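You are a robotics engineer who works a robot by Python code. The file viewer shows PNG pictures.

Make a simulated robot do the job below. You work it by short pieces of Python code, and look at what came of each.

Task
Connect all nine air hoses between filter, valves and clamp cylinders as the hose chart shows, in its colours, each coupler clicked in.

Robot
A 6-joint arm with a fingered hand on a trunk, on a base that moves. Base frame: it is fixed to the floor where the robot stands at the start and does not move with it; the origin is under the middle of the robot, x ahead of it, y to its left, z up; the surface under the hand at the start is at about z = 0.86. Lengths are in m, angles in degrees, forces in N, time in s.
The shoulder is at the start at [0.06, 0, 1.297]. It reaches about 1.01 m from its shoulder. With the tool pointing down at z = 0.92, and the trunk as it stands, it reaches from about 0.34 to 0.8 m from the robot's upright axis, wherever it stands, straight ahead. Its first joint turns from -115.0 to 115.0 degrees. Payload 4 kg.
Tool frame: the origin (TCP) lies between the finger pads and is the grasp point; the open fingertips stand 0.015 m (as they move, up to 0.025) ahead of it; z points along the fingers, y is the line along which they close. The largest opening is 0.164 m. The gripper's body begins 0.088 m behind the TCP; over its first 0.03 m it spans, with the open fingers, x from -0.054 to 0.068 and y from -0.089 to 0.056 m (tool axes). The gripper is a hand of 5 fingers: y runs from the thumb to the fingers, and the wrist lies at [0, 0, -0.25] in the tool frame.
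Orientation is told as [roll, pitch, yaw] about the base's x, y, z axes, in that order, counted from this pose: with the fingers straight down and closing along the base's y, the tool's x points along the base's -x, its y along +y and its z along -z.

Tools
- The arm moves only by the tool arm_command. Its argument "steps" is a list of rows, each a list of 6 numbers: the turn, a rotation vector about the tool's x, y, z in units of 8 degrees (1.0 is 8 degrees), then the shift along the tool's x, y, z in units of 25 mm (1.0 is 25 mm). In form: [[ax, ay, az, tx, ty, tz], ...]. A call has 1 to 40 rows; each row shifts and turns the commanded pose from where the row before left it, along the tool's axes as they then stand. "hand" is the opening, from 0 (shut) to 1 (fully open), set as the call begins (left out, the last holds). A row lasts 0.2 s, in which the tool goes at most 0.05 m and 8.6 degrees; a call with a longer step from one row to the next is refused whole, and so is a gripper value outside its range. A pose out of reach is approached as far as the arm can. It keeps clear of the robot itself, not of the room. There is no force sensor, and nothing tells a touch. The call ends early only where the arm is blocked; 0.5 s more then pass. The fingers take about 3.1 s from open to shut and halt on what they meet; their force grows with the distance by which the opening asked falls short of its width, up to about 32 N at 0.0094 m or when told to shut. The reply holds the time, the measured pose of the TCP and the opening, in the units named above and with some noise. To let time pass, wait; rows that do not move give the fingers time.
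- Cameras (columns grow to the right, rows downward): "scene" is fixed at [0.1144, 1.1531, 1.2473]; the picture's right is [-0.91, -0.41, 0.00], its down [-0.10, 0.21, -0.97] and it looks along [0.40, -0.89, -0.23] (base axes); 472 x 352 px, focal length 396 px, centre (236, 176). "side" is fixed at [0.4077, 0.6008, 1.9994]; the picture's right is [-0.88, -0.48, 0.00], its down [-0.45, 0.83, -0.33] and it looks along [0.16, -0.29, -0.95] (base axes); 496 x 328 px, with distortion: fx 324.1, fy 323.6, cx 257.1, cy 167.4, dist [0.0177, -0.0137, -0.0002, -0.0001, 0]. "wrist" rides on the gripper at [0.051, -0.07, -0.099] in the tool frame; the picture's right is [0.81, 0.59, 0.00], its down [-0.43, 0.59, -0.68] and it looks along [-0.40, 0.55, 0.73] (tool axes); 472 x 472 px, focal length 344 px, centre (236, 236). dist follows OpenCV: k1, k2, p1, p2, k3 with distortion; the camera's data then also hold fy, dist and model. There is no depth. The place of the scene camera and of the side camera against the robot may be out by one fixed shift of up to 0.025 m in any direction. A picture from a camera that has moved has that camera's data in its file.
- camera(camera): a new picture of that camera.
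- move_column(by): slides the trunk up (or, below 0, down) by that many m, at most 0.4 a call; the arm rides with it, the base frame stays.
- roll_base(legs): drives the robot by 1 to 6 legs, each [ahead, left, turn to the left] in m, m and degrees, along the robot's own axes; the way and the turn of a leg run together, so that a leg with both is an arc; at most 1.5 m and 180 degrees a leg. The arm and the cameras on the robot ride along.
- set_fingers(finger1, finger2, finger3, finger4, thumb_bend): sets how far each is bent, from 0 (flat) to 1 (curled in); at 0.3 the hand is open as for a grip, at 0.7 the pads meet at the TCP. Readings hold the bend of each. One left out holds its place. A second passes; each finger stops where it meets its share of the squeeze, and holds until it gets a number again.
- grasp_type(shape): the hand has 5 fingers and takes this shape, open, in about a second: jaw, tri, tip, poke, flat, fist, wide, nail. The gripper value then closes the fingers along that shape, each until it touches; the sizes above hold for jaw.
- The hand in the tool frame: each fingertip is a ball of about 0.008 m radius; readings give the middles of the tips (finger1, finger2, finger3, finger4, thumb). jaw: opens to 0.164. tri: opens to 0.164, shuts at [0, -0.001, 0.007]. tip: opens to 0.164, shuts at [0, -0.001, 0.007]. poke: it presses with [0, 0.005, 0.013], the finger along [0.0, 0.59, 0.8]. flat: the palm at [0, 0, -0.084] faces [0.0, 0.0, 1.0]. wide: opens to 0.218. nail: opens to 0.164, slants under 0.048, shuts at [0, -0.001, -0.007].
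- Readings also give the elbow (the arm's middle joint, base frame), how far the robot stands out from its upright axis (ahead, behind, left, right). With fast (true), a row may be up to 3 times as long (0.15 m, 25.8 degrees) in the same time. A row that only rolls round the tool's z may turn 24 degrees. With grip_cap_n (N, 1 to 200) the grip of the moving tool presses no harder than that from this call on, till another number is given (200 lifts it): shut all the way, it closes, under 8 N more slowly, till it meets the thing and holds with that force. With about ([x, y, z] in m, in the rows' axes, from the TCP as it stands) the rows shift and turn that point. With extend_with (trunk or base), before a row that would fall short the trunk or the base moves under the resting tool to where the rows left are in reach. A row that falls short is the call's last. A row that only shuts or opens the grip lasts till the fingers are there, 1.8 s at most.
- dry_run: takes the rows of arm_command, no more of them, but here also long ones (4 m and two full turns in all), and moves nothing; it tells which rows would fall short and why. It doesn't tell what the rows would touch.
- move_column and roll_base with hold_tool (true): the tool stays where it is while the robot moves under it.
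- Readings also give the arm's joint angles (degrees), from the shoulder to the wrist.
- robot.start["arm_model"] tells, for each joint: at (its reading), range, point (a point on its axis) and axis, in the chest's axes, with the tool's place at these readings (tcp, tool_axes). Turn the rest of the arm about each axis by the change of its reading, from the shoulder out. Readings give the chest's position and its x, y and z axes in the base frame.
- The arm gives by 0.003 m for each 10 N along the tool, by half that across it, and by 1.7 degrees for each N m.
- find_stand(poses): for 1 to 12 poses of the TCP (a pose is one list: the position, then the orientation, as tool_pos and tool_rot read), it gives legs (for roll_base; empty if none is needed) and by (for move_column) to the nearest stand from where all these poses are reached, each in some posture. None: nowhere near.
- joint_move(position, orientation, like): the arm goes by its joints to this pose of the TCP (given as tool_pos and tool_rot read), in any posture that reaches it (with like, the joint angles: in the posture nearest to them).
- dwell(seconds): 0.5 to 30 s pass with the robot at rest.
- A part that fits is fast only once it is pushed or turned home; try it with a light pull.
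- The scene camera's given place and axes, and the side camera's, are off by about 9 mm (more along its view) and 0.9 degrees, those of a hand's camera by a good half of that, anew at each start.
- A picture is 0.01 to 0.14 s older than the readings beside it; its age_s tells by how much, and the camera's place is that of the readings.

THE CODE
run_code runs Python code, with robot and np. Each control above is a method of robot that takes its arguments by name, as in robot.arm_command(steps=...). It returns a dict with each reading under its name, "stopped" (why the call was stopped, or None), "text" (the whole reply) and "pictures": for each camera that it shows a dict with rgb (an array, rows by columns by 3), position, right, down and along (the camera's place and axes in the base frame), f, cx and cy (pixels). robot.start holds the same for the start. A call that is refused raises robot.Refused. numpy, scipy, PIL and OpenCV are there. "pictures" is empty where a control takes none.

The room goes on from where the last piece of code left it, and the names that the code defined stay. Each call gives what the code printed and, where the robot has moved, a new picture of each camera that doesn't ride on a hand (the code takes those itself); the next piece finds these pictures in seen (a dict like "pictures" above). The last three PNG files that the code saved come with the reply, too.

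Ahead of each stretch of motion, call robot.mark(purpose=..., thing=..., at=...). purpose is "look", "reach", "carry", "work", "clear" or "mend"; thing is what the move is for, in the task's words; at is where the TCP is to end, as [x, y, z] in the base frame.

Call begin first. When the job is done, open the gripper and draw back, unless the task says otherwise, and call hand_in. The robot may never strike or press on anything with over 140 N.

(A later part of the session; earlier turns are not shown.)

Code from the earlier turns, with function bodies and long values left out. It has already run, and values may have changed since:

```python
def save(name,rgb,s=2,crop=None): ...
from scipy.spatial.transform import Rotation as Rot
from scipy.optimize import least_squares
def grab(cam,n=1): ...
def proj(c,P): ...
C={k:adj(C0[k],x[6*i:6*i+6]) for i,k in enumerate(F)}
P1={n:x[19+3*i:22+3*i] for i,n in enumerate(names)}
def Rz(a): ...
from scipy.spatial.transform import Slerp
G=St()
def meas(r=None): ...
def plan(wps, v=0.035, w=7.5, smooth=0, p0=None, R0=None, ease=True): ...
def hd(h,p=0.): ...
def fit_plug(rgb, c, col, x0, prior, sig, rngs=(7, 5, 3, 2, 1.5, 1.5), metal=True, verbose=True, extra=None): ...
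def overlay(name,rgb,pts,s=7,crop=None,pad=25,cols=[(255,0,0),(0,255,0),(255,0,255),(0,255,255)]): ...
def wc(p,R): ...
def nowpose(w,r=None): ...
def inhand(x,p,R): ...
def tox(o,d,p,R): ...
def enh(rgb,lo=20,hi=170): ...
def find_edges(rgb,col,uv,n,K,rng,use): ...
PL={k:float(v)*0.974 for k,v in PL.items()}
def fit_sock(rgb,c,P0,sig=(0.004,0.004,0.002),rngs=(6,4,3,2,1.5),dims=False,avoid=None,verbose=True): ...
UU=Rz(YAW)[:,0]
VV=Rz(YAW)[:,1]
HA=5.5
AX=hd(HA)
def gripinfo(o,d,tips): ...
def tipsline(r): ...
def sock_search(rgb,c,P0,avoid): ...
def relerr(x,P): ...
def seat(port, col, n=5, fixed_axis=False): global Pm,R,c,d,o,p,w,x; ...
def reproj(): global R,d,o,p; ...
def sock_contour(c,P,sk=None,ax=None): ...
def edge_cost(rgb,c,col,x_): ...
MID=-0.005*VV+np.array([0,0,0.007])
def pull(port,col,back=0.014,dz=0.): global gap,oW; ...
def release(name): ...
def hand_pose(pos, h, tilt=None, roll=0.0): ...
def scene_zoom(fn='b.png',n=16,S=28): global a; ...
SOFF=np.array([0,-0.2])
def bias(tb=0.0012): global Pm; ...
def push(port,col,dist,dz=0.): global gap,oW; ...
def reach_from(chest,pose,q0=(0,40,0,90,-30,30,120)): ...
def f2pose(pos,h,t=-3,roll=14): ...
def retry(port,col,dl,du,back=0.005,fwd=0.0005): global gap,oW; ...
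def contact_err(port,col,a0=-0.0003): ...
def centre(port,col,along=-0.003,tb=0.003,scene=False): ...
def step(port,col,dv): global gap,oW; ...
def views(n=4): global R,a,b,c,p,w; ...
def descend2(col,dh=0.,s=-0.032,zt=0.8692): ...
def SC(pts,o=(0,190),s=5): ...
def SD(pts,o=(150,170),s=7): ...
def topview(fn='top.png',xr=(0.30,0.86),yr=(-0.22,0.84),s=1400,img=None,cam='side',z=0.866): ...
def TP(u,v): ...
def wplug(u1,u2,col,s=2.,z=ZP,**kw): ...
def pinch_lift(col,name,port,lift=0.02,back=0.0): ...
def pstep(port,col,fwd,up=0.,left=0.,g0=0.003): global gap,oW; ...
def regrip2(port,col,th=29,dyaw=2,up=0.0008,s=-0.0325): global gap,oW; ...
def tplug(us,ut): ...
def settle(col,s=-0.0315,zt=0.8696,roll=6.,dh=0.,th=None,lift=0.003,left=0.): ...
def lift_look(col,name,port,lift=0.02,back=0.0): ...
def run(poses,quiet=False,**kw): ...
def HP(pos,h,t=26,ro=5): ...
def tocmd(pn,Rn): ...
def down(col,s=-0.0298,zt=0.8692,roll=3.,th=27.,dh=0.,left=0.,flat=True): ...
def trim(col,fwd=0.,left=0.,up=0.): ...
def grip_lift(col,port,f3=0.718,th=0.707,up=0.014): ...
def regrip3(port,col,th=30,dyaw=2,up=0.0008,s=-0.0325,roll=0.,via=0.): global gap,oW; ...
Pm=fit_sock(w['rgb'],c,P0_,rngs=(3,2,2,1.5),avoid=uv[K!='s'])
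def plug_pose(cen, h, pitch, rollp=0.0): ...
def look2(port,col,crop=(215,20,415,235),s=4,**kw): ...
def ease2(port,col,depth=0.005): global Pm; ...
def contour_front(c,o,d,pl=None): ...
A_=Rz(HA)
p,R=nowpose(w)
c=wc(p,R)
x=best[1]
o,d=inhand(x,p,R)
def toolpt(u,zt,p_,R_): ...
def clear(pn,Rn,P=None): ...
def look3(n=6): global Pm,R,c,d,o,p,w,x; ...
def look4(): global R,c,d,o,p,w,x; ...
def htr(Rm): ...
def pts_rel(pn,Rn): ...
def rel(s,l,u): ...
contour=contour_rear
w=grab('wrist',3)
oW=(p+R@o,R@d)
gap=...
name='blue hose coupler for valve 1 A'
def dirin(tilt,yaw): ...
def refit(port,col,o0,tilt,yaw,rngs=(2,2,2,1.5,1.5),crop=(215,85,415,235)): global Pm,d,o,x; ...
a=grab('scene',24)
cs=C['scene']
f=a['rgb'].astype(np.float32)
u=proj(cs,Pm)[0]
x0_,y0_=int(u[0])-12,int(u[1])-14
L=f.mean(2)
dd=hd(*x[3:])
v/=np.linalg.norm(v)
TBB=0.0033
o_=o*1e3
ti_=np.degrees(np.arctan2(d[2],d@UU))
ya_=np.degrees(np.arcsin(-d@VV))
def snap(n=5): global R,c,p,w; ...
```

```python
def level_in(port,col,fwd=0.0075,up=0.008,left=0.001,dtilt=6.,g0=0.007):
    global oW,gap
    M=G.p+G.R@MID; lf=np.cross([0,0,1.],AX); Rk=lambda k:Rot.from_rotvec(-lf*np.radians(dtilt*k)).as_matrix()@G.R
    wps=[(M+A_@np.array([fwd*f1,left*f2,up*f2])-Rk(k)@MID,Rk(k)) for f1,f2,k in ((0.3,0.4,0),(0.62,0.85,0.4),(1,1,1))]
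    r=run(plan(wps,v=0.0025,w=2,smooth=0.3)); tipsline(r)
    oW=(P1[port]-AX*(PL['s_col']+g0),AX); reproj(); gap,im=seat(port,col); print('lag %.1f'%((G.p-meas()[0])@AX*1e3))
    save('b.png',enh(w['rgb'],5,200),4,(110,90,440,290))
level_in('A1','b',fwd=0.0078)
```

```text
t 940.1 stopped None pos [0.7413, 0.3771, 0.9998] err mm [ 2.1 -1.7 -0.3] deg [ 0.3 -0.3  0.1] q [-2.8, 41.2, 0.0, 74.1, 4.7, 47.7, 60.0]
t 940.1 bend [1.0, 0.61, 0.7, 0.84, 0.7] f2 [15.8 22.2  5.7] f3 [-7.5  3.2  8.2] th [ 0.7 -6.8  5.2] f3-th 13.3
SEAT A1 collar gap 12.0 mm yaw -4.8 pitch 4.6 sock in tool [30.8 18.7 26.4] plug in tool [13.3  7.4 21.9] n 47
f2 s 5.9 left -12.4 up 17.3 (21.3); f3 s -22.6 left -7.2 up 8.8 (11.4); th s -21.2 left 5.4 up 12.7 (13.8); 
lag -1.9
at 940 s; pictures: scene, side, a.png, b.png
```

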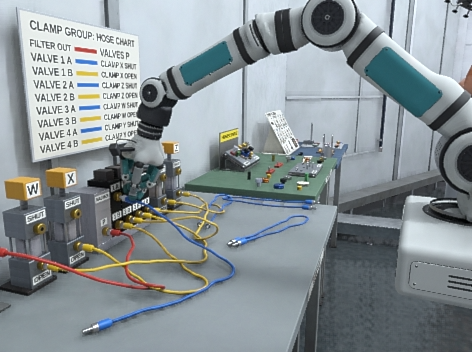

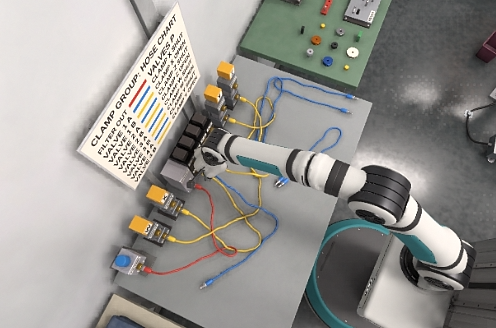

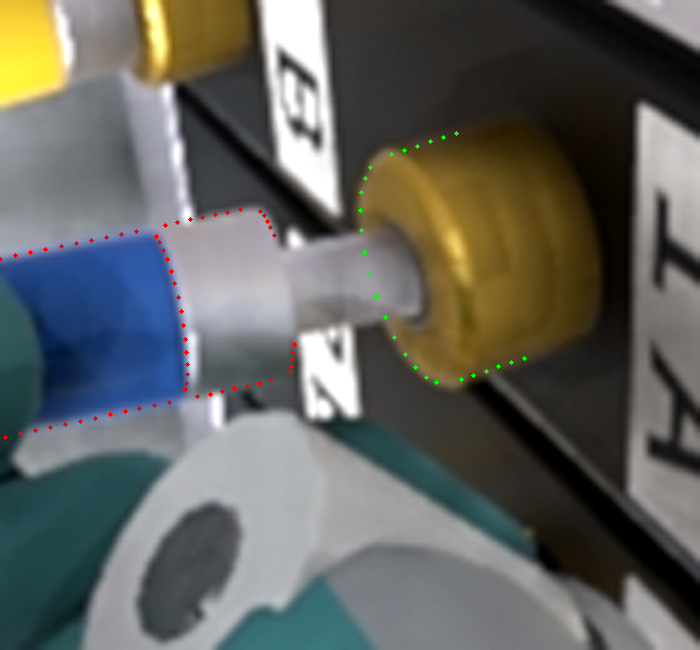

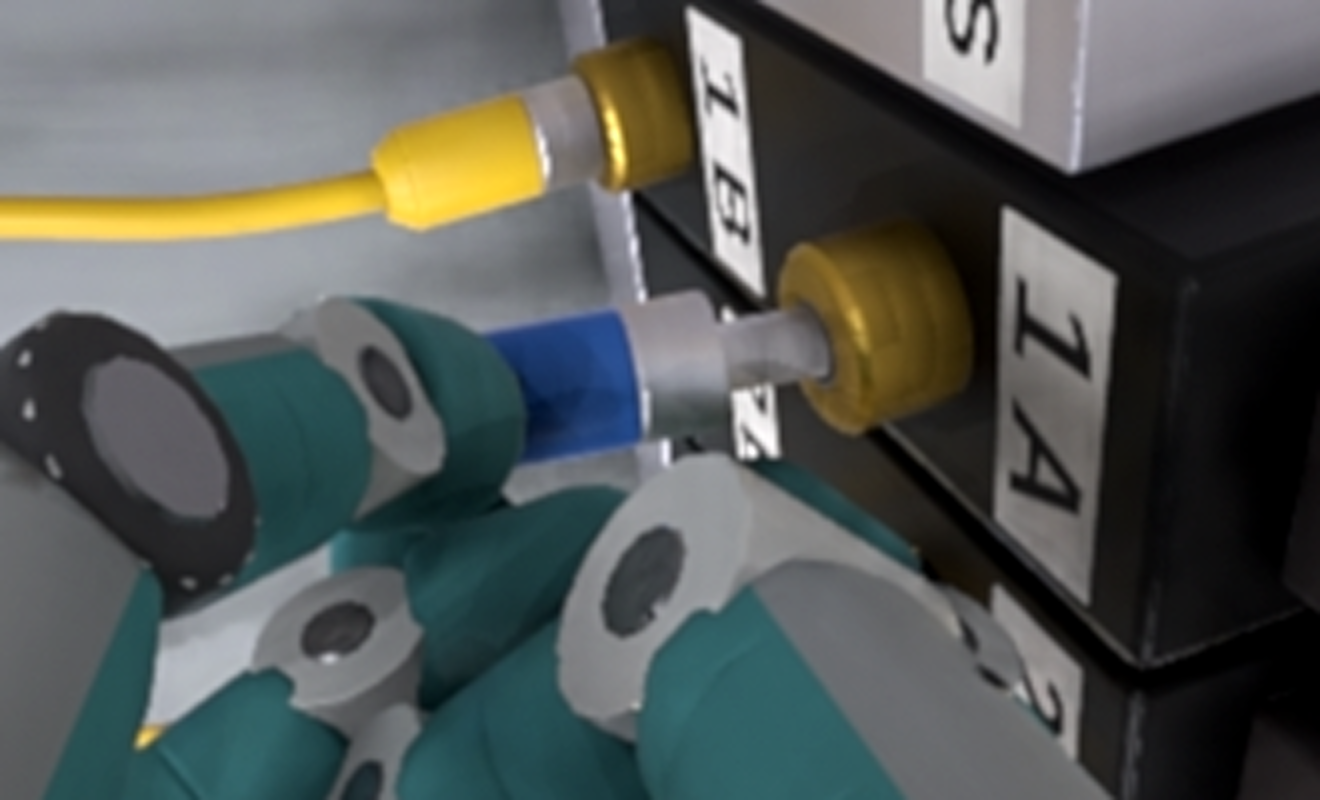

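```python
robot.mark(purpose='mend',thing=name,at=[float(v) for v in G.p-AX*0.01-[0,0,0.012]])
r=robot.set_fingers(finger3=0.664,thumb_bend=0.666); G.last=r; tipsline(r)
def fit_in(port,col,gaps=(0.008,0.011,0.013),pits=(0,6,12),yaws=(-4,0,4),tb=0.0,n=5,dosnap=True,crop=(215,85,415,235)):
    # coupler with its nipple in the mouth; free pitch and yaw; tb: how much nearer the fit sees it
    global x,o,d,Pm,gap
    if dosnap: snap(n)
    x0=np.r_[P1[port]-AX*(0.009+gaps[0]),HA,0.]; uv,_,K=contour(c,x0[:3],AX); av=uv[np.isin(K,list('cfen'))]
    P0_=sock_search(w['rgb'],c,P1[port],av); Pm=fit_sock(w['rgb'],c,P0_,rngs=(3,2,2,1.5),avoid=av,sig=(0.004,0.004,0.001),verbose=False)
    v=c['t']-Pm; v/=np.linalg.norm(v); Pb=Pm+v*tb; best=None; sc=np.array([1e-3,1e-3,1e-3,1,1])
    for g in gaps:
      for pi_ in pits:
        for ya in yaws:
            y=np.r_[Pb-(g+PL['s_col'])*hd(HA+ya,pi_),HA+ya,pi_]
            for rng in (4,3,2):
                uv,n_,K=contour(c,y[:3],hd(*y[3:])); pts,W=find_edges(w['rgb'],col,uv,n_,K,rng,'sfh' if rng>3 else 'sfhce')
                def f(z):
                    z=z*sc; u,nn,_=contour(c,z[:3],hd(*z[3:])); e=((u-pts)*nn).sum(1)*W/0.4; e=e/np.sqrt(np.sqrt(1+(e/2)**2))
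                    dd=hd(*z[3:]); q=z[:3]+dd*((Pb-z[:3])@AX/(dd@AX)); vv=Rz(HA).T@(q-Pb)
                    return np.r_[e,vv[1:]/0.0006,(z[3]-HA)/10,z[4]/15]
                s_=least_squares(f,y/sc); y=s_.x*sc
            uv,n_,K=contour(c,y[:3],hd(*y[3:])); pts,W=find_edges(w['rgb'],col,uv,n_,K,3,'sfhce'); e=np.abs(((uv-pts)*n_).sum(1)); i=np.isin(K,list('sfhce'))
            cst=np.where(W>0.2,np.minimum(e,1.6),1.2)[i].sum()
            if best is None or cst<best[0]: best=(cst,y)
    xb=best[1]; uv,_,K=contour(c,xb[:3],hd(*xb[3:]))
    x=xb.copy(); x[:3]-=v*tb; o,d=inhand(x,p,R); gap=(Pm-x[:3])@AX-PL['s_col']
    print('IN',port,'gap %.1f yaw %.1f pitch %.1f cost %.1f'%(gap*1e3,x[3]-HA,x[4],best[0]),'inhand',(o*1e3).round(1)); gripinfo(o,d,G.last['fingertips'])
    overlay('a.png',enh(w['rgb'],5,max(140,np.percentile(w['rgb'][80:240,180:400],97))),[uv[K!='t'],sock_contour(c,Pm)[0][:26]],s=5,crop=crop)
fit_in('A1','b',tb=0.002,crop=(170,80,400,240)); z_=scene_zoom()
```

```text
t 941.5 bend [1.0, 0.61, 0.66, 0.84, 0.66] f2 [15.8 22.2  5.7] f3 [-10.2  13.9   8. ] th [  0.4 -15.    6.1] f3-th 30.8
IN A1 gap 11.5 yaw -2.6 pitch 9.7 cost 31.2 inhand [13.6  8.7 23.4]
f2 s 5.9 left -11.4 up 18.3 (21.6); f3 s -20.5 left -15.9 up 12.5 (20.2); th s -24.7 left 14.6 up 14.5 (20.6); 
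a.png crop (170, 80, 400, 240) s 5
at 942 s; pictures: scene, side, a.png, b.png
```

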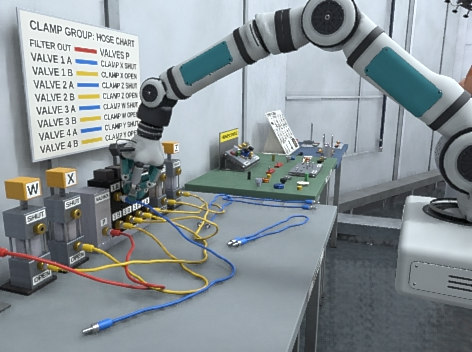

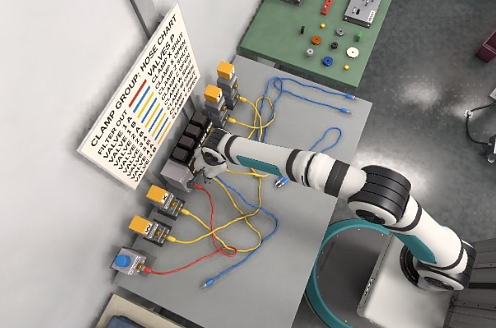

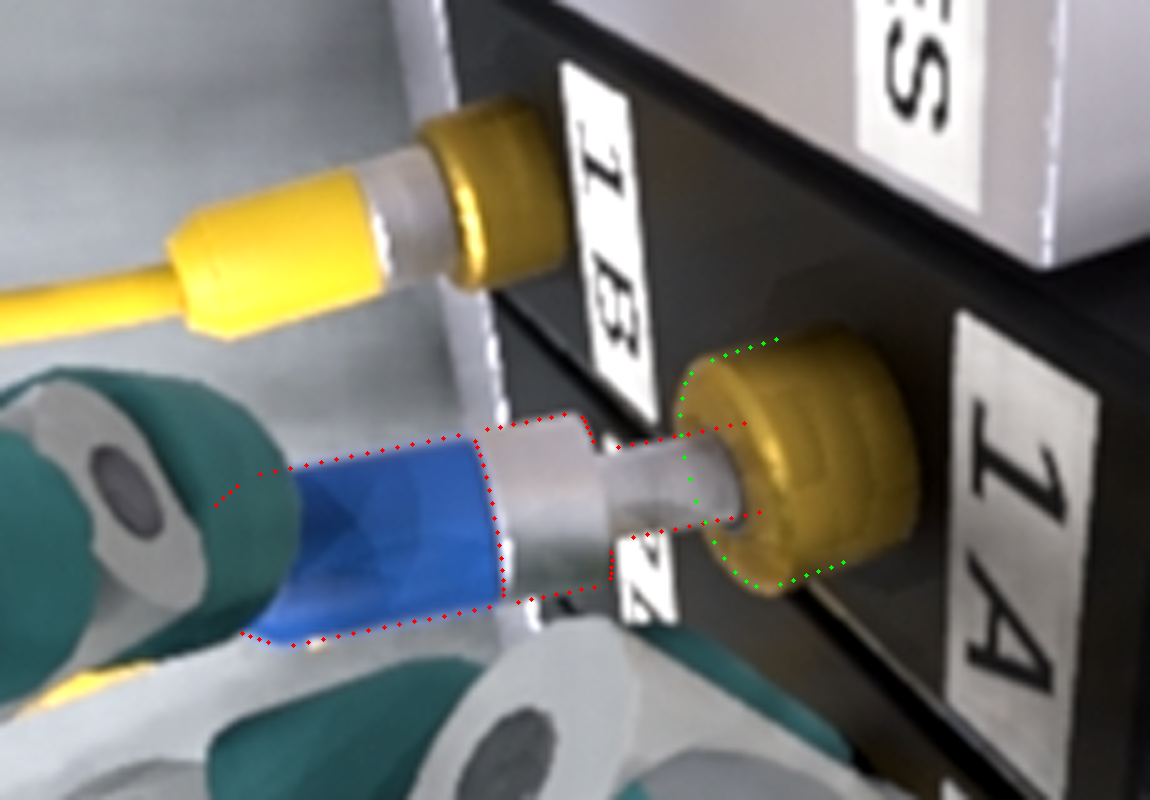

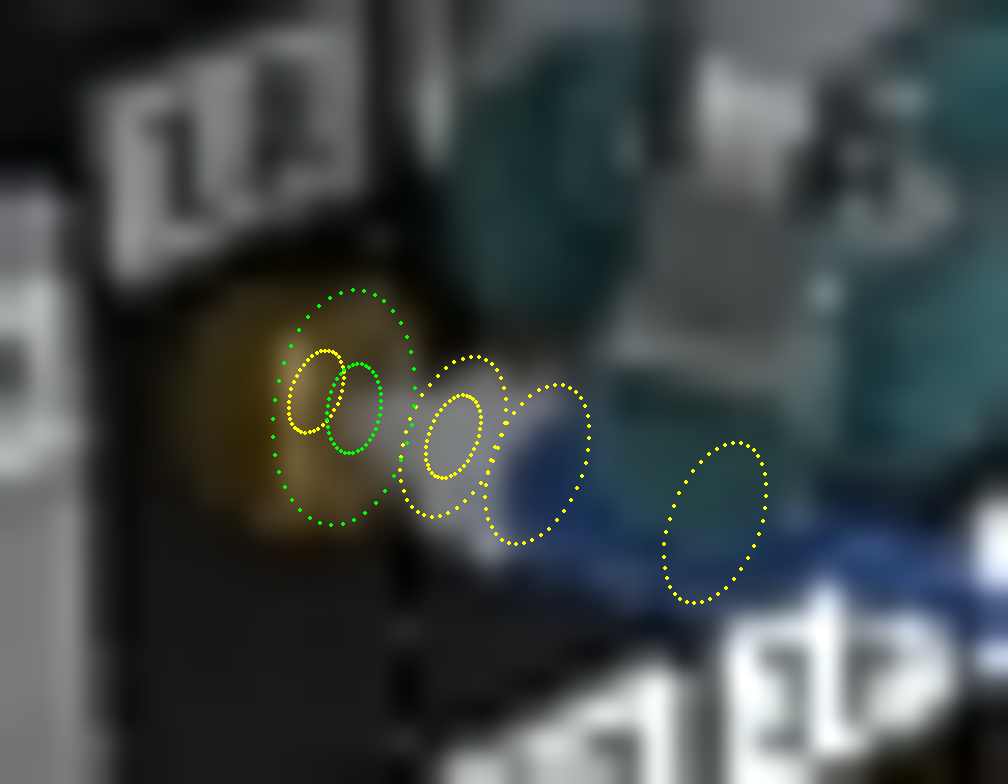

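```python
def astride(port,col,th=36,dyaw=2,up=0.0003,s=-0.0325,roll=0.,back_first=True,tb=0.002,**kw):
    dd=hd(*x[3:]); Mn=x[:3]+s*dd+[0,0,up]; pn,Rn=tocmd(*hand_pose(Mn,x[3]+dyaw,th,roll)); mv=A_.T@((pn+Rn@MID)-(G.p+G.R@MID)); print('move',(mv*1e3).round(1))
    Mc=G.p+G.R@MID; Rh=Slerp([0,1],Rot.from_matrix([G.R,Rn]))(0.5).as_matrix()
    wps=([(Mc+A_@np.array([mv[0]-0.001,mv[1],mv[2]*0.25])-Rh@MID,Rh)] if back_first else [])+[(pn,Rn)]
    r=run(plan(wps,v=0.005,w=4,smooth=0.5)); tipsline(r)
    fit_in(port,col,gaps=(gap,),pits=(x[4]-3,x[4]+3),yaws=(x[3]-HA,),tb=tb,crop=(170,80,400,240),**kw)
astride('A1','b',th=35); z_=scene_zoom()
```

```text
move [ -8.9   0.2 -15.3]
t 943.2 stopped None pos [0.7319, 0.3775, 0.9827] err mm [ 4.  -0.4 -2.1] deg [ 0.1 -0.   0. ] q [-3.9, 32.8, 0.0, 95.9, 1.2, 16.3, 70.1]
t 943.2 bend [1.0, 0.61, 0.66, 0.84, 0.66] f2 [15.8 22.2  5.7] f3 [-10.2  13.9   8. ] th [  0.2 -16.6   7.5] f3-th 32.2
IN A1 gap 11.8 yaw -1.9 pitch 9.6 cost 35.6 inhand [23.9  9.1 20.2]
f2 s -9.1 left -15.2 up 11.5 (19.1); f3 s -32.8 left -15.9 up -2.2 (16.0); th s -33.3 left 16.4 up -1.6 (16.4); 
a.png crop (170, 80, 400, 240) s 5
at 943 s; pictures: scene, side, a.png, b.png
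```

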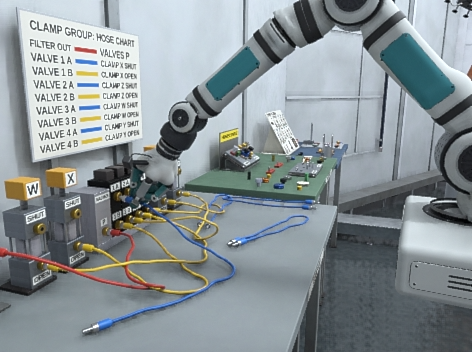

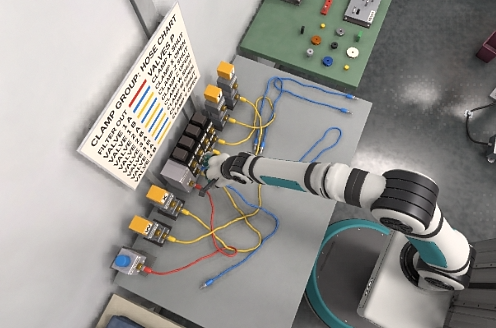

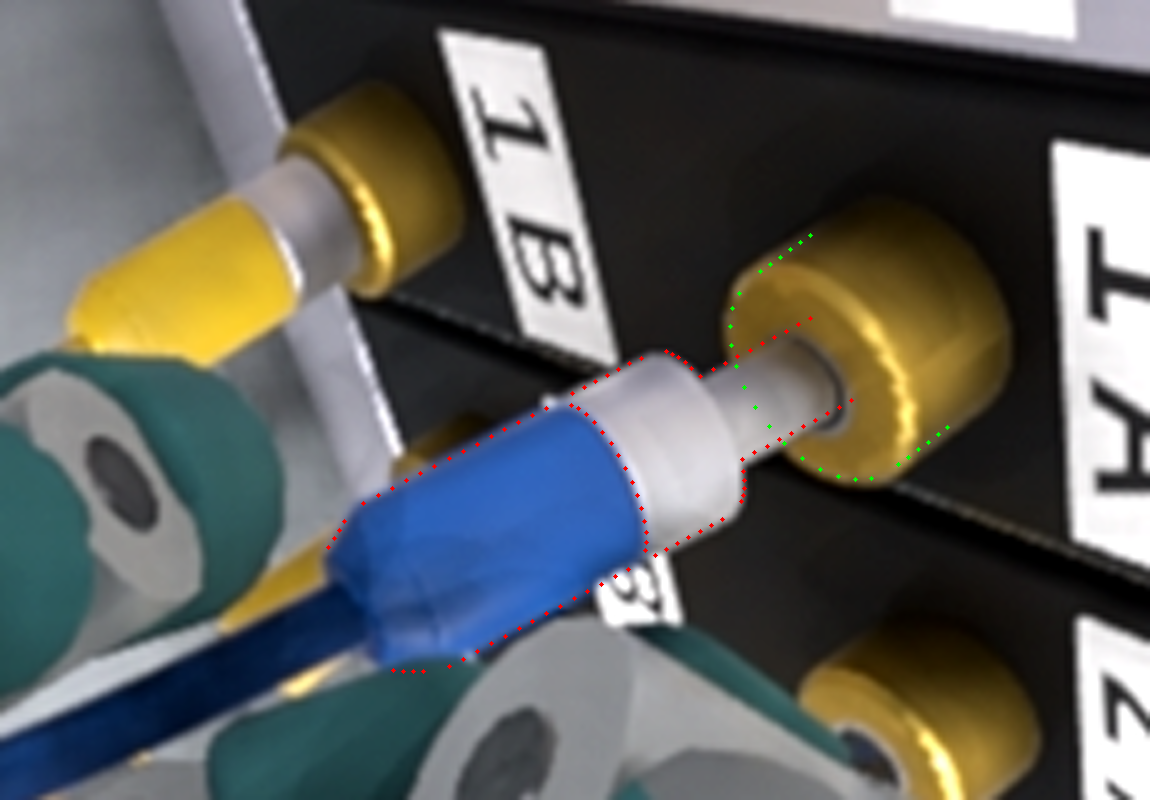

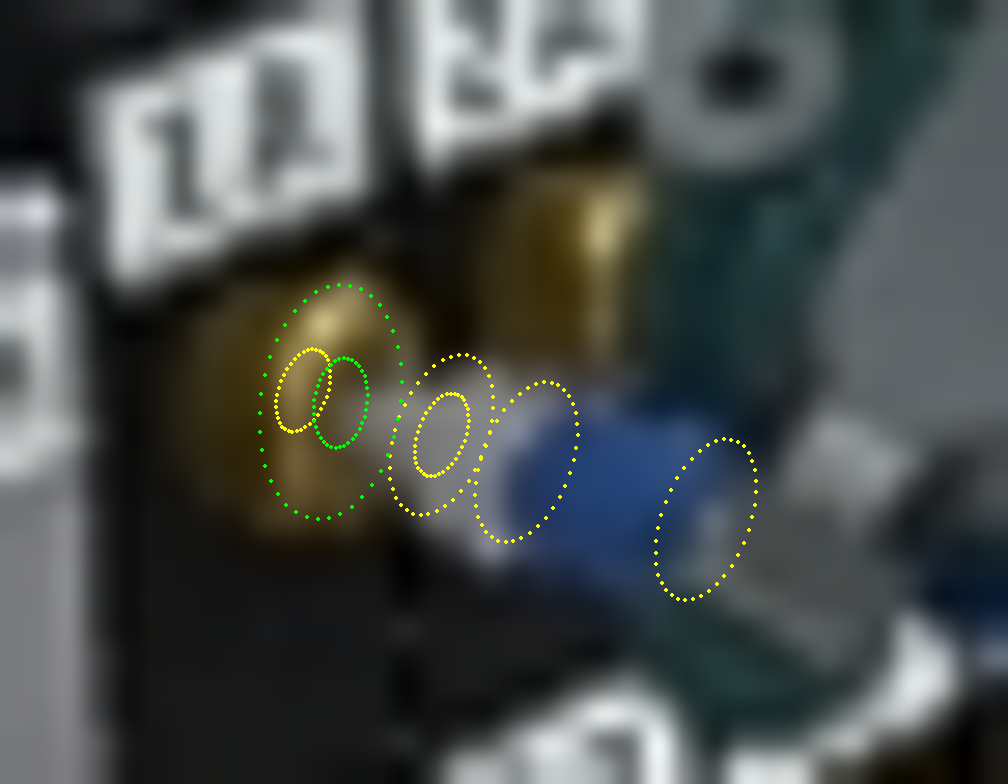

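```python
r=run(plan([(G.p+[0,0,0.0017]+AX*0.0008,G.R,0.002)])); tipsline(r)
r=robot.set_fingers(finger3=0.712,thumb_bend=0.703); G.last=r; tipsline(r)
fit_in('A1','b',gaps=(gap,),pits=(7,11),yaws=(-2,),tb=0.002,crop=(170,80,400,240))
```

```text
t 943.8 stopped None pos [0.7315, 0.3762, 0.984] err mm [ 2.8 -1.8 -2.5] deg [ 0.1 -0.   0.1] q [-3.9, 32.7, 0.0, 95.8, 1.4, 16.6, 69.8]
t 943.8 bend [1.0, 0.61, 0.66, 0.84, 0.66] f2 [15.8 22.2  5.7] f3 [-10.2  13.9   8. ] th [  0.2 -16.6   7.5] f3-th 32.2
t 944.7 bend [1.0, 0.61, 0.68, 0.84, 0.7] f2 [15.8 22.2  5.7] f3 [-5.6  8.8  7. ] th [  0.6 -10.3   8.2] f3-th 20.1
IN A1 gap 9.1 yaw 0.2 pitch 10.4 cost 35.5 inhand [23.1  7.3 18.4]
f2 s -7.6 left -16.3 up 10.6 (19.5); f3 s -29.3 left -9.9 up -0.7 (9.9); th s -28.5 left 10.2 up -1.8 (10.3); 
a.png crop (170, 80, 400, 240) s 5
at 945 s; pictures: scene, side, a.png
```

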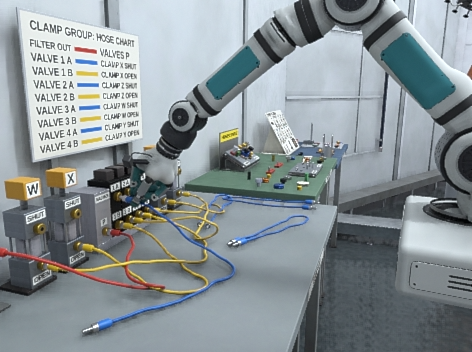

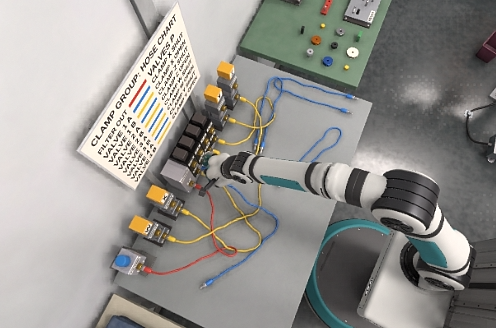

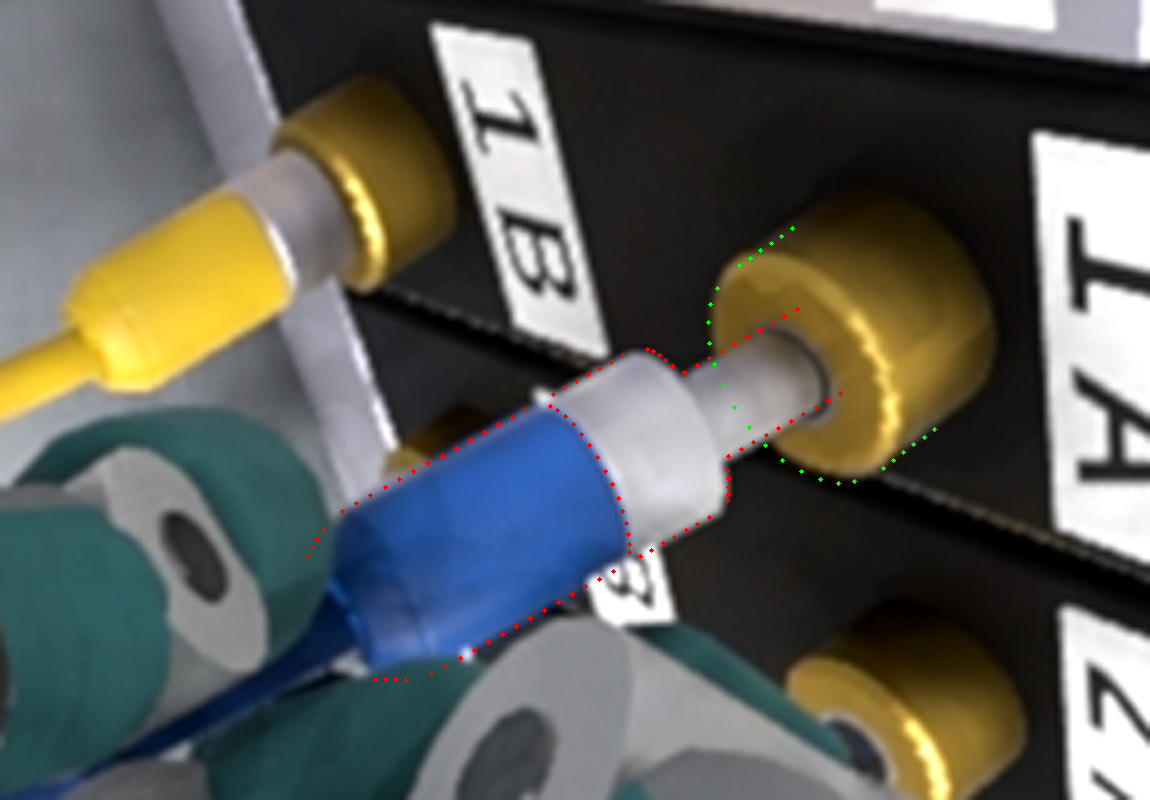

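```python
def swing(port,col,pitch,yaw,fwd=0.005,Pc=None,hand_follow=1.0,g0=0.007):
    global oW,gap
    Pc=(P1[port] if Pc is None else Pc)-(p-G.p); lf=np.cross([0,0,1.],AX); M=G.p+G.R@MID
    robot.mark(purpose='work',thing=name,at=[float(v) for v in P1[port]-AX*0.04])
    def Rk(k): return Rz(-yaw*k)@Rot.from_rotvec(lf*np.radians(pitch*k)).as_matrix()
    wps=[]
    for k,f_ in ((0.5,0.05),(1,0.2),(1,1)):
        Rn=Rk(k*hand_follow)@G.R; wps.append((Pc+Rk(k)@(M-Pc)+AX*fwd*f_-Rn@MID,Rn))
    r=run(plan(wps,v=0.0025,w=2.5,smooth=0.3)); tipsline(r)
    oW=(P1[port]-AX*(PL['s_col']+g0),AX); reproj(); gap,im=seat(port,col); print('lag %.1f'%((G.p-meas()[0])@AX*1e3))
    save('b.png',enh(w['rgb'],5,200),4,(110,90,440,290))
swing('A1','b',9.8,-2.0,fwd=0.006,hand_follow=0.7)
```

```text
t 946.6 stopped None pos [0.737, 0.3749, 0.9937] err mm [ 1.9 -1.9 -1.7] deg [ 0.3  0.3 -0.2] q [-3.5, 35.2, 0.0, 87.7, 2.1, 29.3, 67.9]
t 946.6 bend [1.0, 0.61, 0.69, 0.84, 0.7] f2 [15.8 22.2  5.7] f3 [-7.2  7.6  6.6] th [  0.1 -11.3   7.6] f3-th 20.3
SEAT A1 collar gap 11.2 mm yaw 0.8 pitch -0.7 sock in tool [35.6 13.3 30.6] plug in tool [19.6  7.  19.8] n 49
f2 s -5.8 left -15.6 up 12.9 (20.2); f3 s -28.6 left -8.7 up -0.5 (8.7); th s -27.1 left 11.5 up -0.8 (11.5); 
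lag -1.7
at 947 s; pictures: scene, side, a.png, b.png
```

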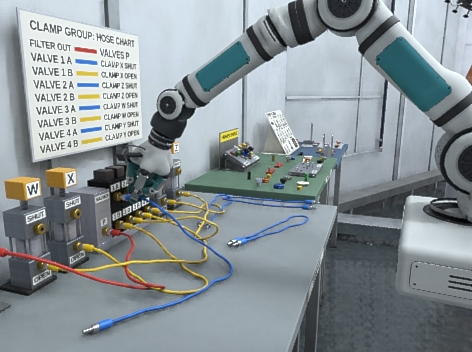

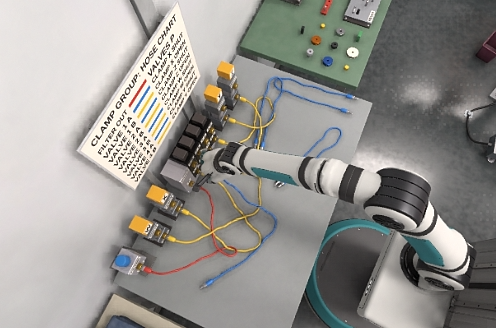

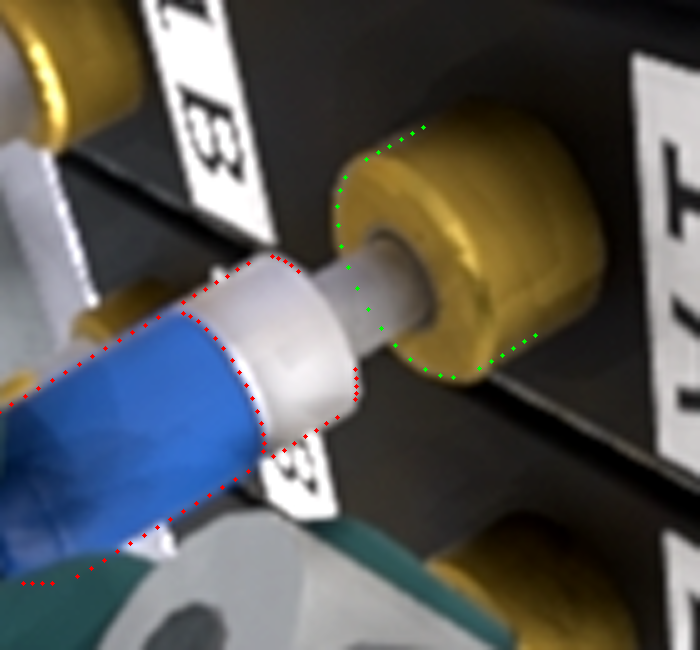

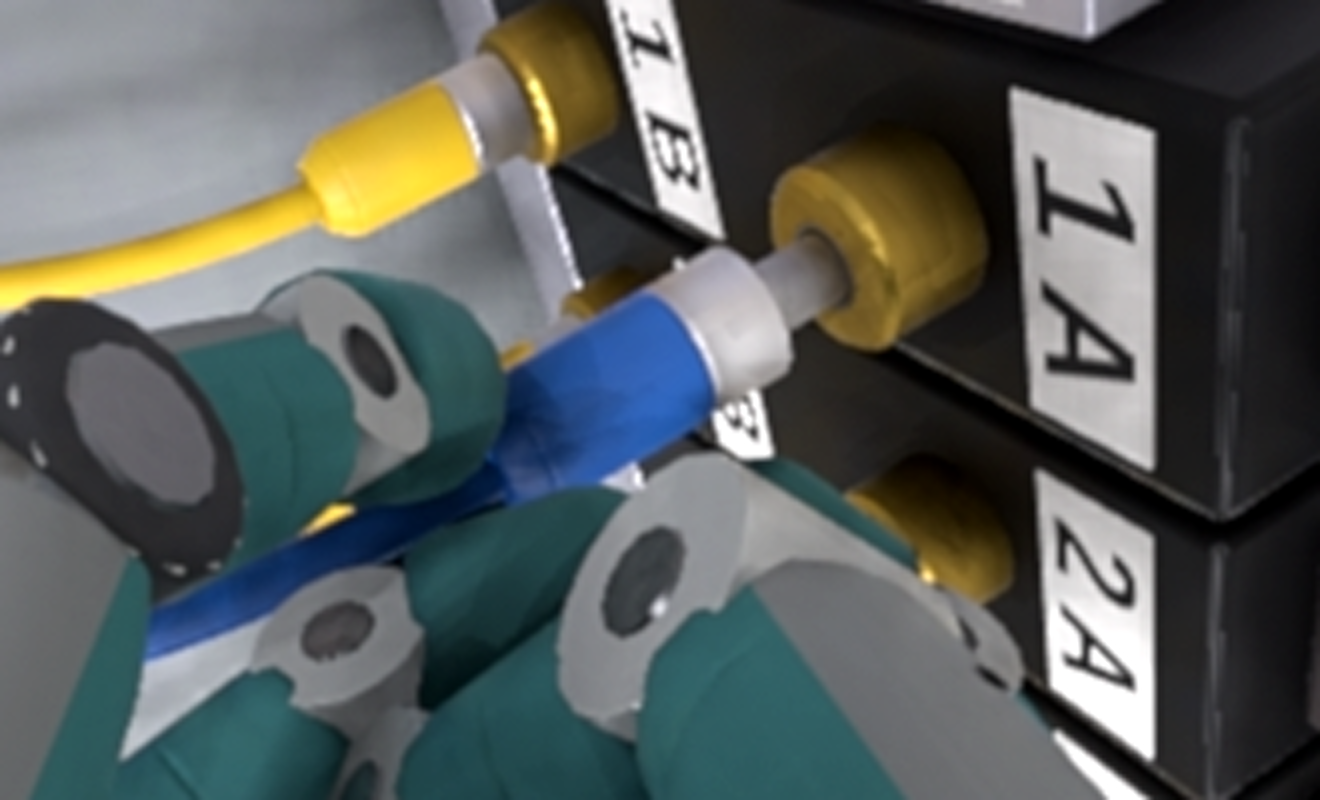

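```python
fit_in('A1','b',gaps=(0.011,),pits=(-2,3),yaws=(0,3),tb=0.0025,crop=(170,80,400,240)); print(Pm-P1['A1']); z_=scene_zoom()
```

```text
IN A1 gap 10.2 yaw 2.3 pitch 2.6 cost 38.0 inhand [19.8  8.1 21.4]
f2 s -6.6 left -14.5 up 14.4 (20.4); f3 s -29.9 left -7.0 up 2.4 (7.4); th s -27.9 left 13.2 up 2.0 (13.4); 
a.png crop (170, 80, 400, 240) s 5
[ 0.00112362 -0.00073459 -0.00063104]
at 947 s; pictures: a.png, b.png
```

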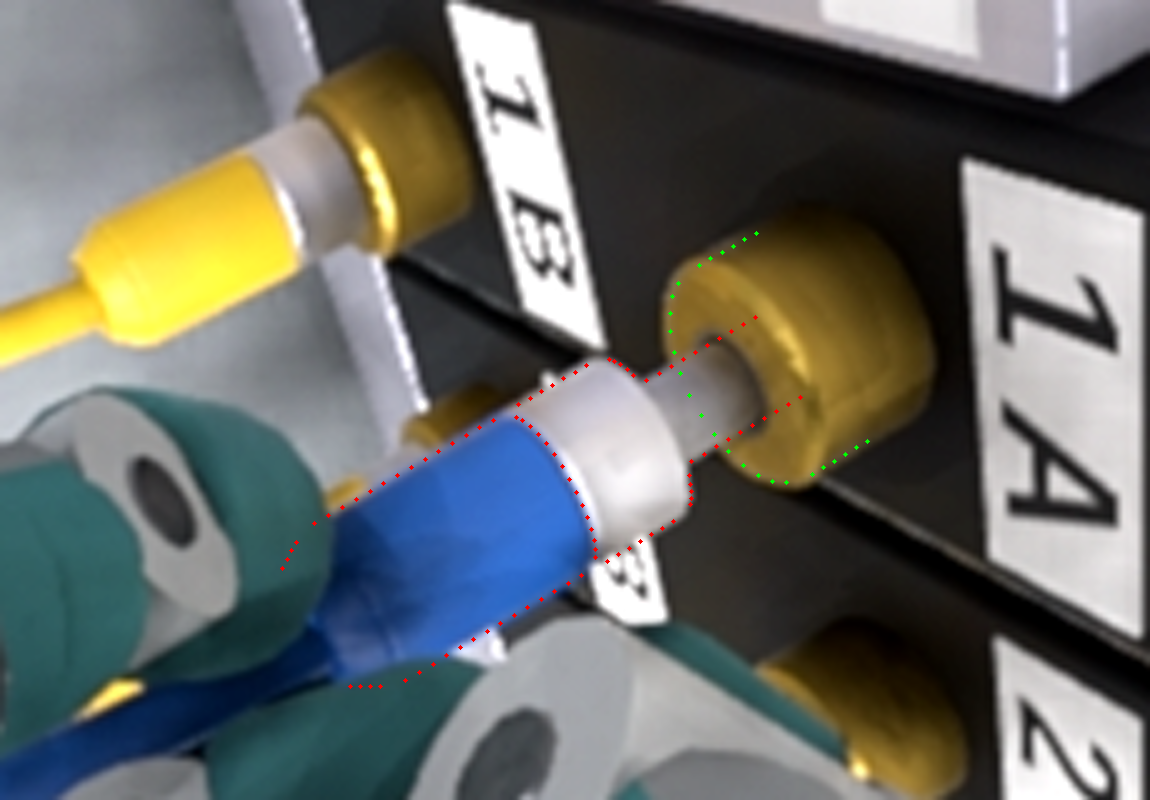

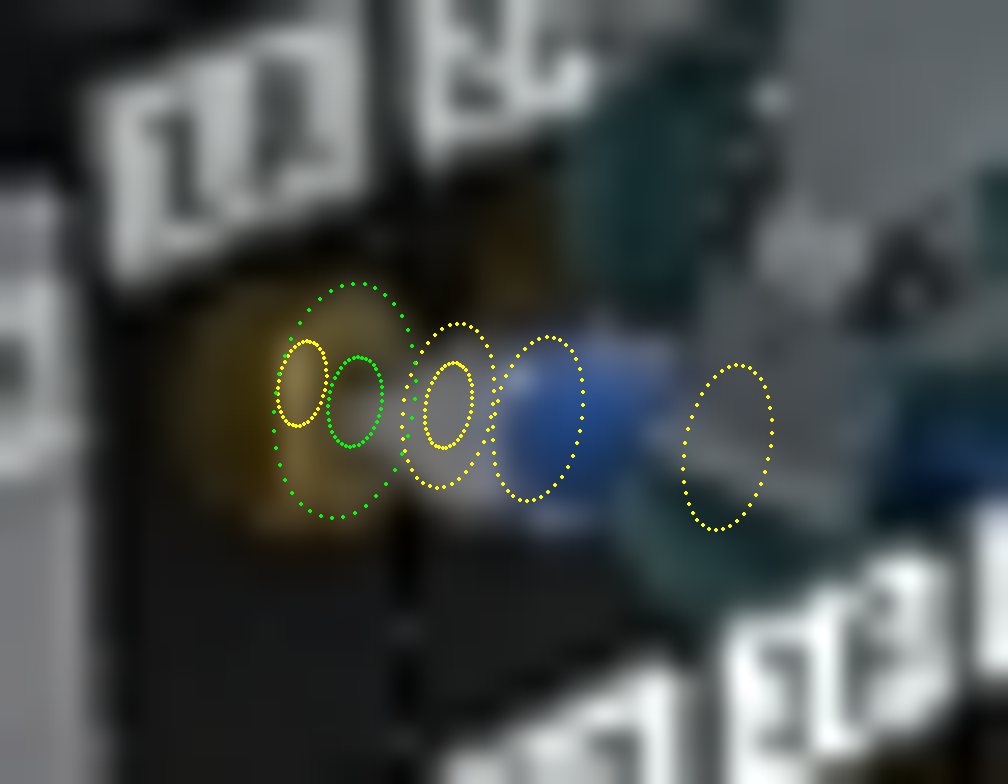

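```python
T=np.array(G.last['fingertips'])@R.T+p; print((A_.T@((T[2]+T[4])/2-P1['A1'])*1e3).round(1))
pstep('A1','b',0.007,up=0.0003,left=0.001,g0=0.007)
T=np.array(G.last['fingertips'])@R.T+p; print((A_.T@((T[2]+T[4])/2-P1['A1'])*1e3).round(1))
```

```text
[-47.3   1.3   0.6]
t 947.7 stopped None pos [0.7411, 0.3766, 0.9929] err mm [-0.9 -1.9 -2.8] deg [ 0.1  0.5 -0.1] q [-3.6, 36.2, 0.0, 86.1, 1.9, 30.2, 68.2]
t 947.7 bend [1.0, 0.61, 0.69, 0.84, 0.72] f2 [15.8 22.2  5.7] f3 [-6.   7.1  6.5] th [-0.7 -9.4  7.3] f3-th 17.3
SEAT A1 collar gap 6.5 mm yaw -0.2 pitch -0.1 sock in tool [31.3 13.5 28.7] plug in tool [19.3  8.1 20.1] n 50
f2 s -5.6 left -14.6 up 13.2 (19.7); f3 s -27.8 left -7.3 up 0.7 (7.3); th s -27.7 left 10.0 up -0.0 (10.0); 
lag 1.1
[-42.2   2.    0.6]
at 948 s; pictures: scene, side, a.png, b.png
```

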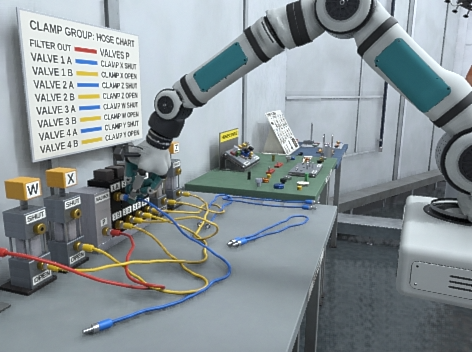

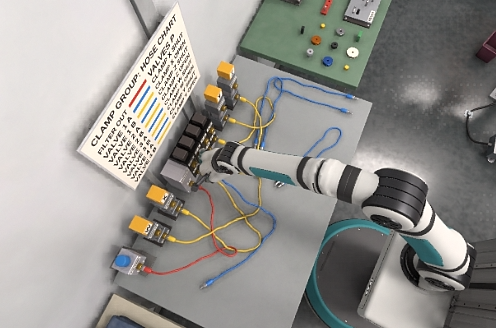

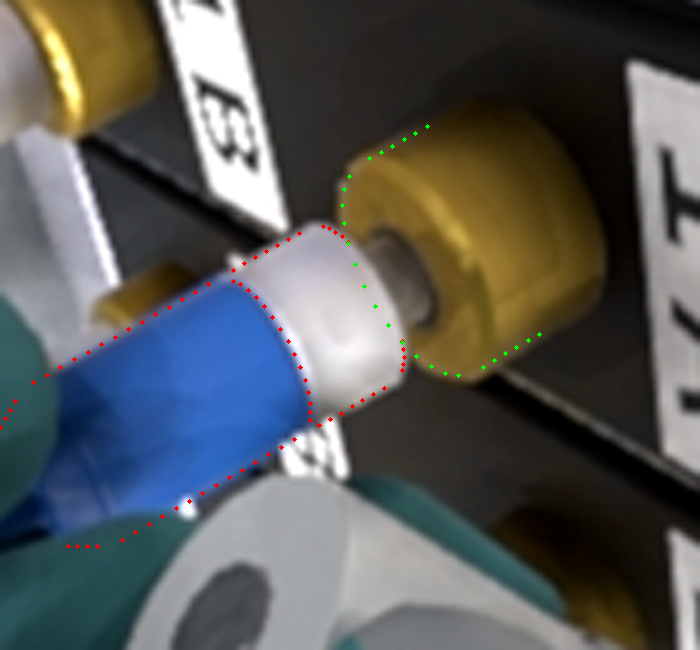

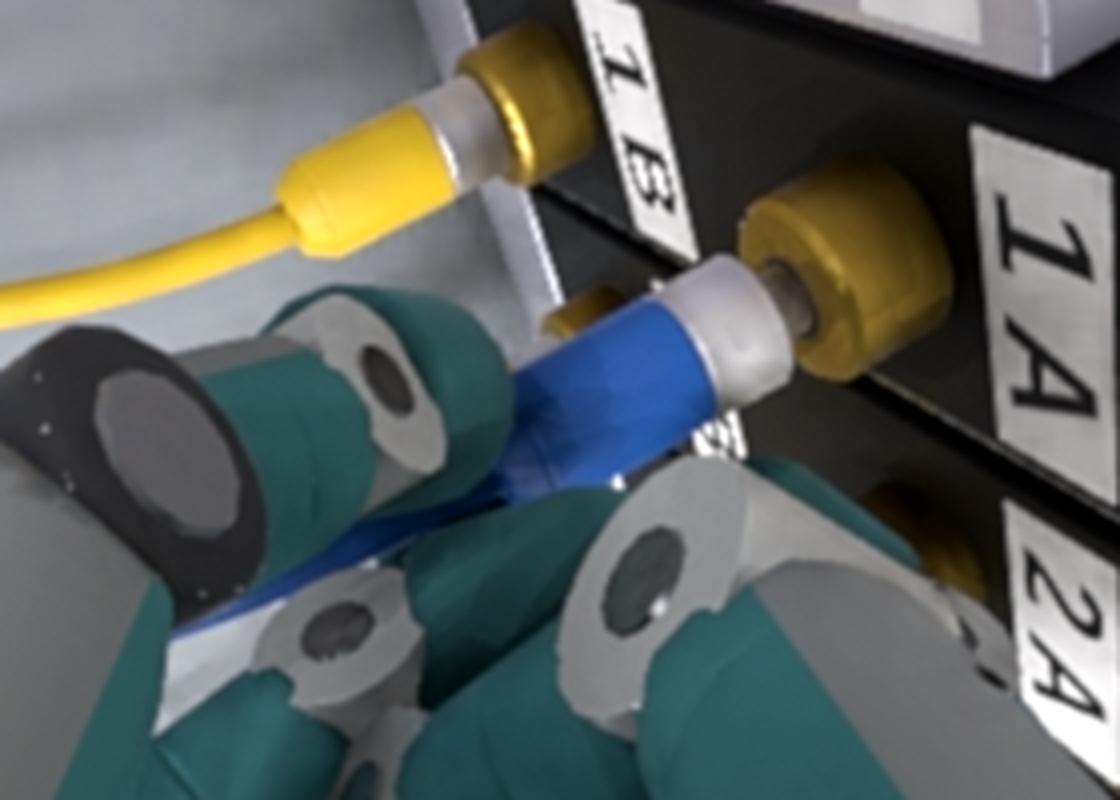

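```python
pstep('A1','b',0.0115,up=0.0008,left=0.0,g0=0.001)
```

```text
t 949.0 stopped None pos [0.751, 0.3766, 0.9944] err mm [-2.4 -3.  -2.1] deg [ 0.1  0.7 -0.1] q [-3.6, 37.8, 0.0, 83.3, 1.8, 31.7, 68.2]
t 949.0 bend [1.0, 0.61, 0.7, 0.84, 0.7] f2 [15.8 22.2  5.7] f3 [-9.5  5.5  5.8] th [  0.1 -11.7   7.3] f3-th 19.8
SEAT A1 collar gap 1.0 mm yaw -1.4 pitch -1.0 sock in tool [23.3 10.4 24.6] plug in tool [16.2  6.  18.4] n 46
f2 s -1.4 left -15.5 up 13.4 (20.5); f3 s -27.3 left -8.4 up -0.5 (8.4); th s -23.9 left 11.1 up -0.0 (11.1); 
lag 2.7
at 949 s; pictures: scene, side, a.png, b.png
```

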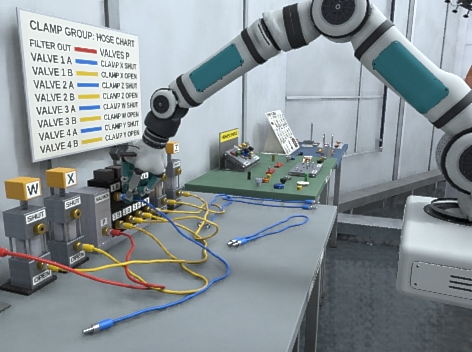

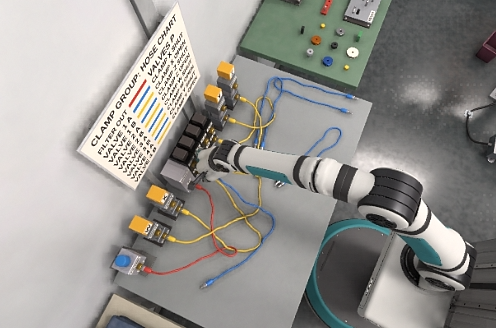

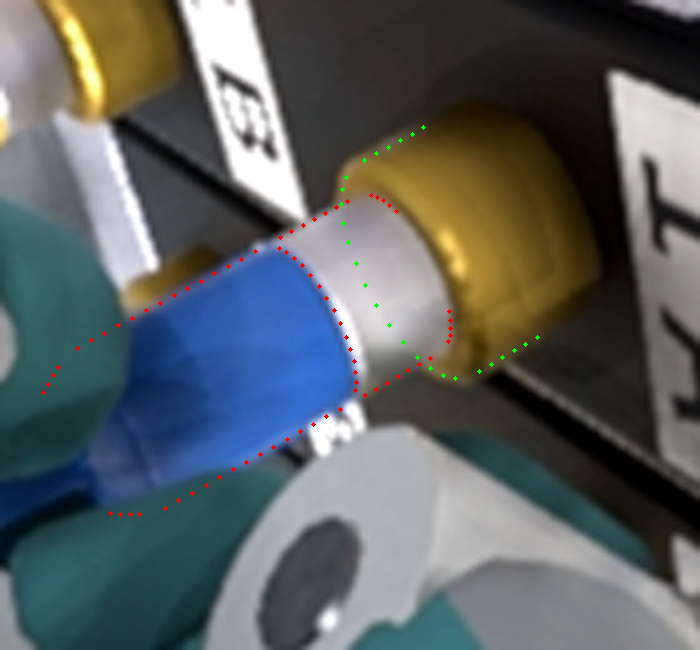

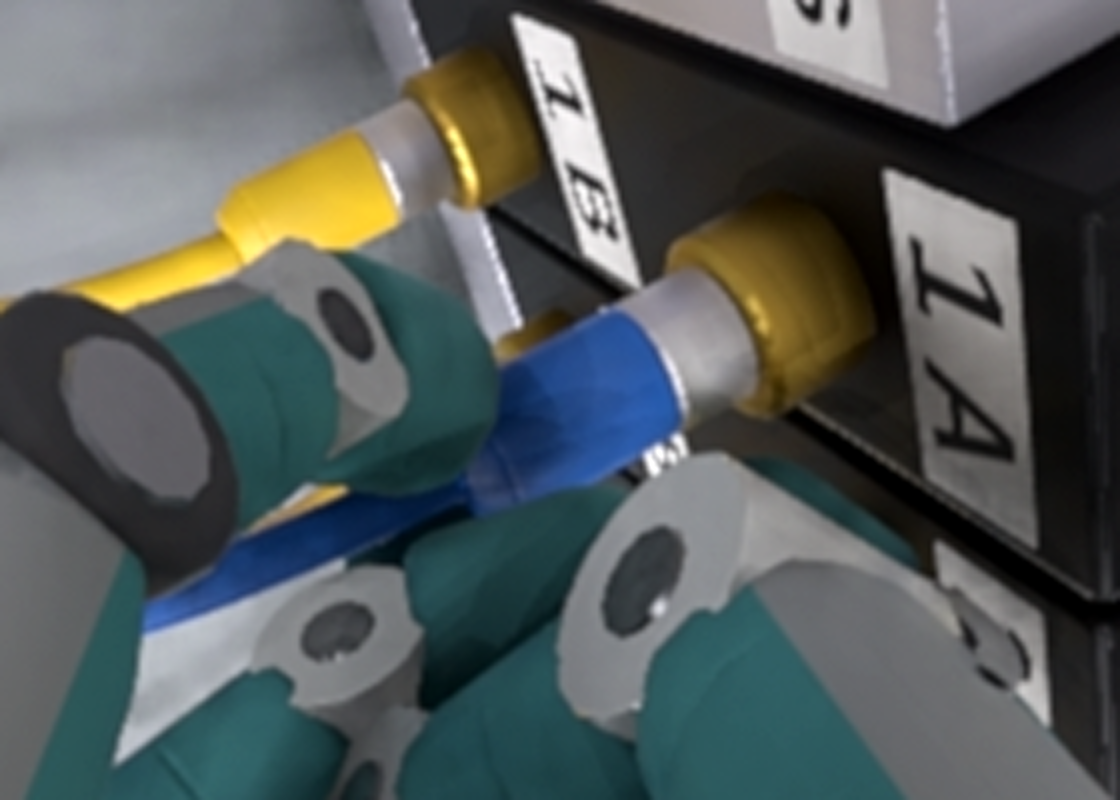

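```python
im=pull('A1','b',back=0.0135)
if gap<0.0018:
    release(name); reproj(); gap,im=seat('A1','b')
im=topview(xr=(0.35,0.80),yr=(0.35,0.82),s=2000)
```

```text
t 950.3 stopped None pos [0.7446, 0.378, 0.9951] err mm [ 4.6 -0.3 -1.4] deg [ 0.1 -0.  -0. ] q [-3.7, 35.9, 0.0, 86.3, 1.9, 29.7, 68.2]
t 950.3 bend [1.0, 0.61, 0.68, 0.84, 0.7] f2 [15.8 22.2  5.7] f3 [-4.8  9.2  8. ] th [-0.5 -7.8  6. ] f3-th 17.6
SEAT A1 collar gap 1.5 mm yaw -0.9 pitch -2.0 sock in tool [27.8 13.6 29.1] plug in tool [20.7  9.1 21.7] n 53
f2 s -8.2 left -14.3 up 13.6 (19.7); f3 s -27.6 left -8.8 up -0.2 (8.8); th s -30.1 left 8.6 up 0.9 (8.7); 
t 951.3 bend [1.0, 0.61, 0.66, 0.84, 0.66] f2 [15.8 22.2  5.7] f3 [-10.3  13.5   5.7] th [ -0.6 -15.5   6.4] f3-th 30.6
SEAT A1 collar gap 1.1 mm yaw 0.0 pitch -1.4 sock in tool [28.3 13.4 30. ] plug in tool [21.   9.5 23.7] n 59
f2 s -9.5 left -13.8 up 15.2 (20.5); f3 s -33.5 left -13.9 up 1.6 (14.0); th s -33.3 left 16.7 up 1.1 (16.8);
at 951 s; pictures: scene, side, a.png, top.png
```

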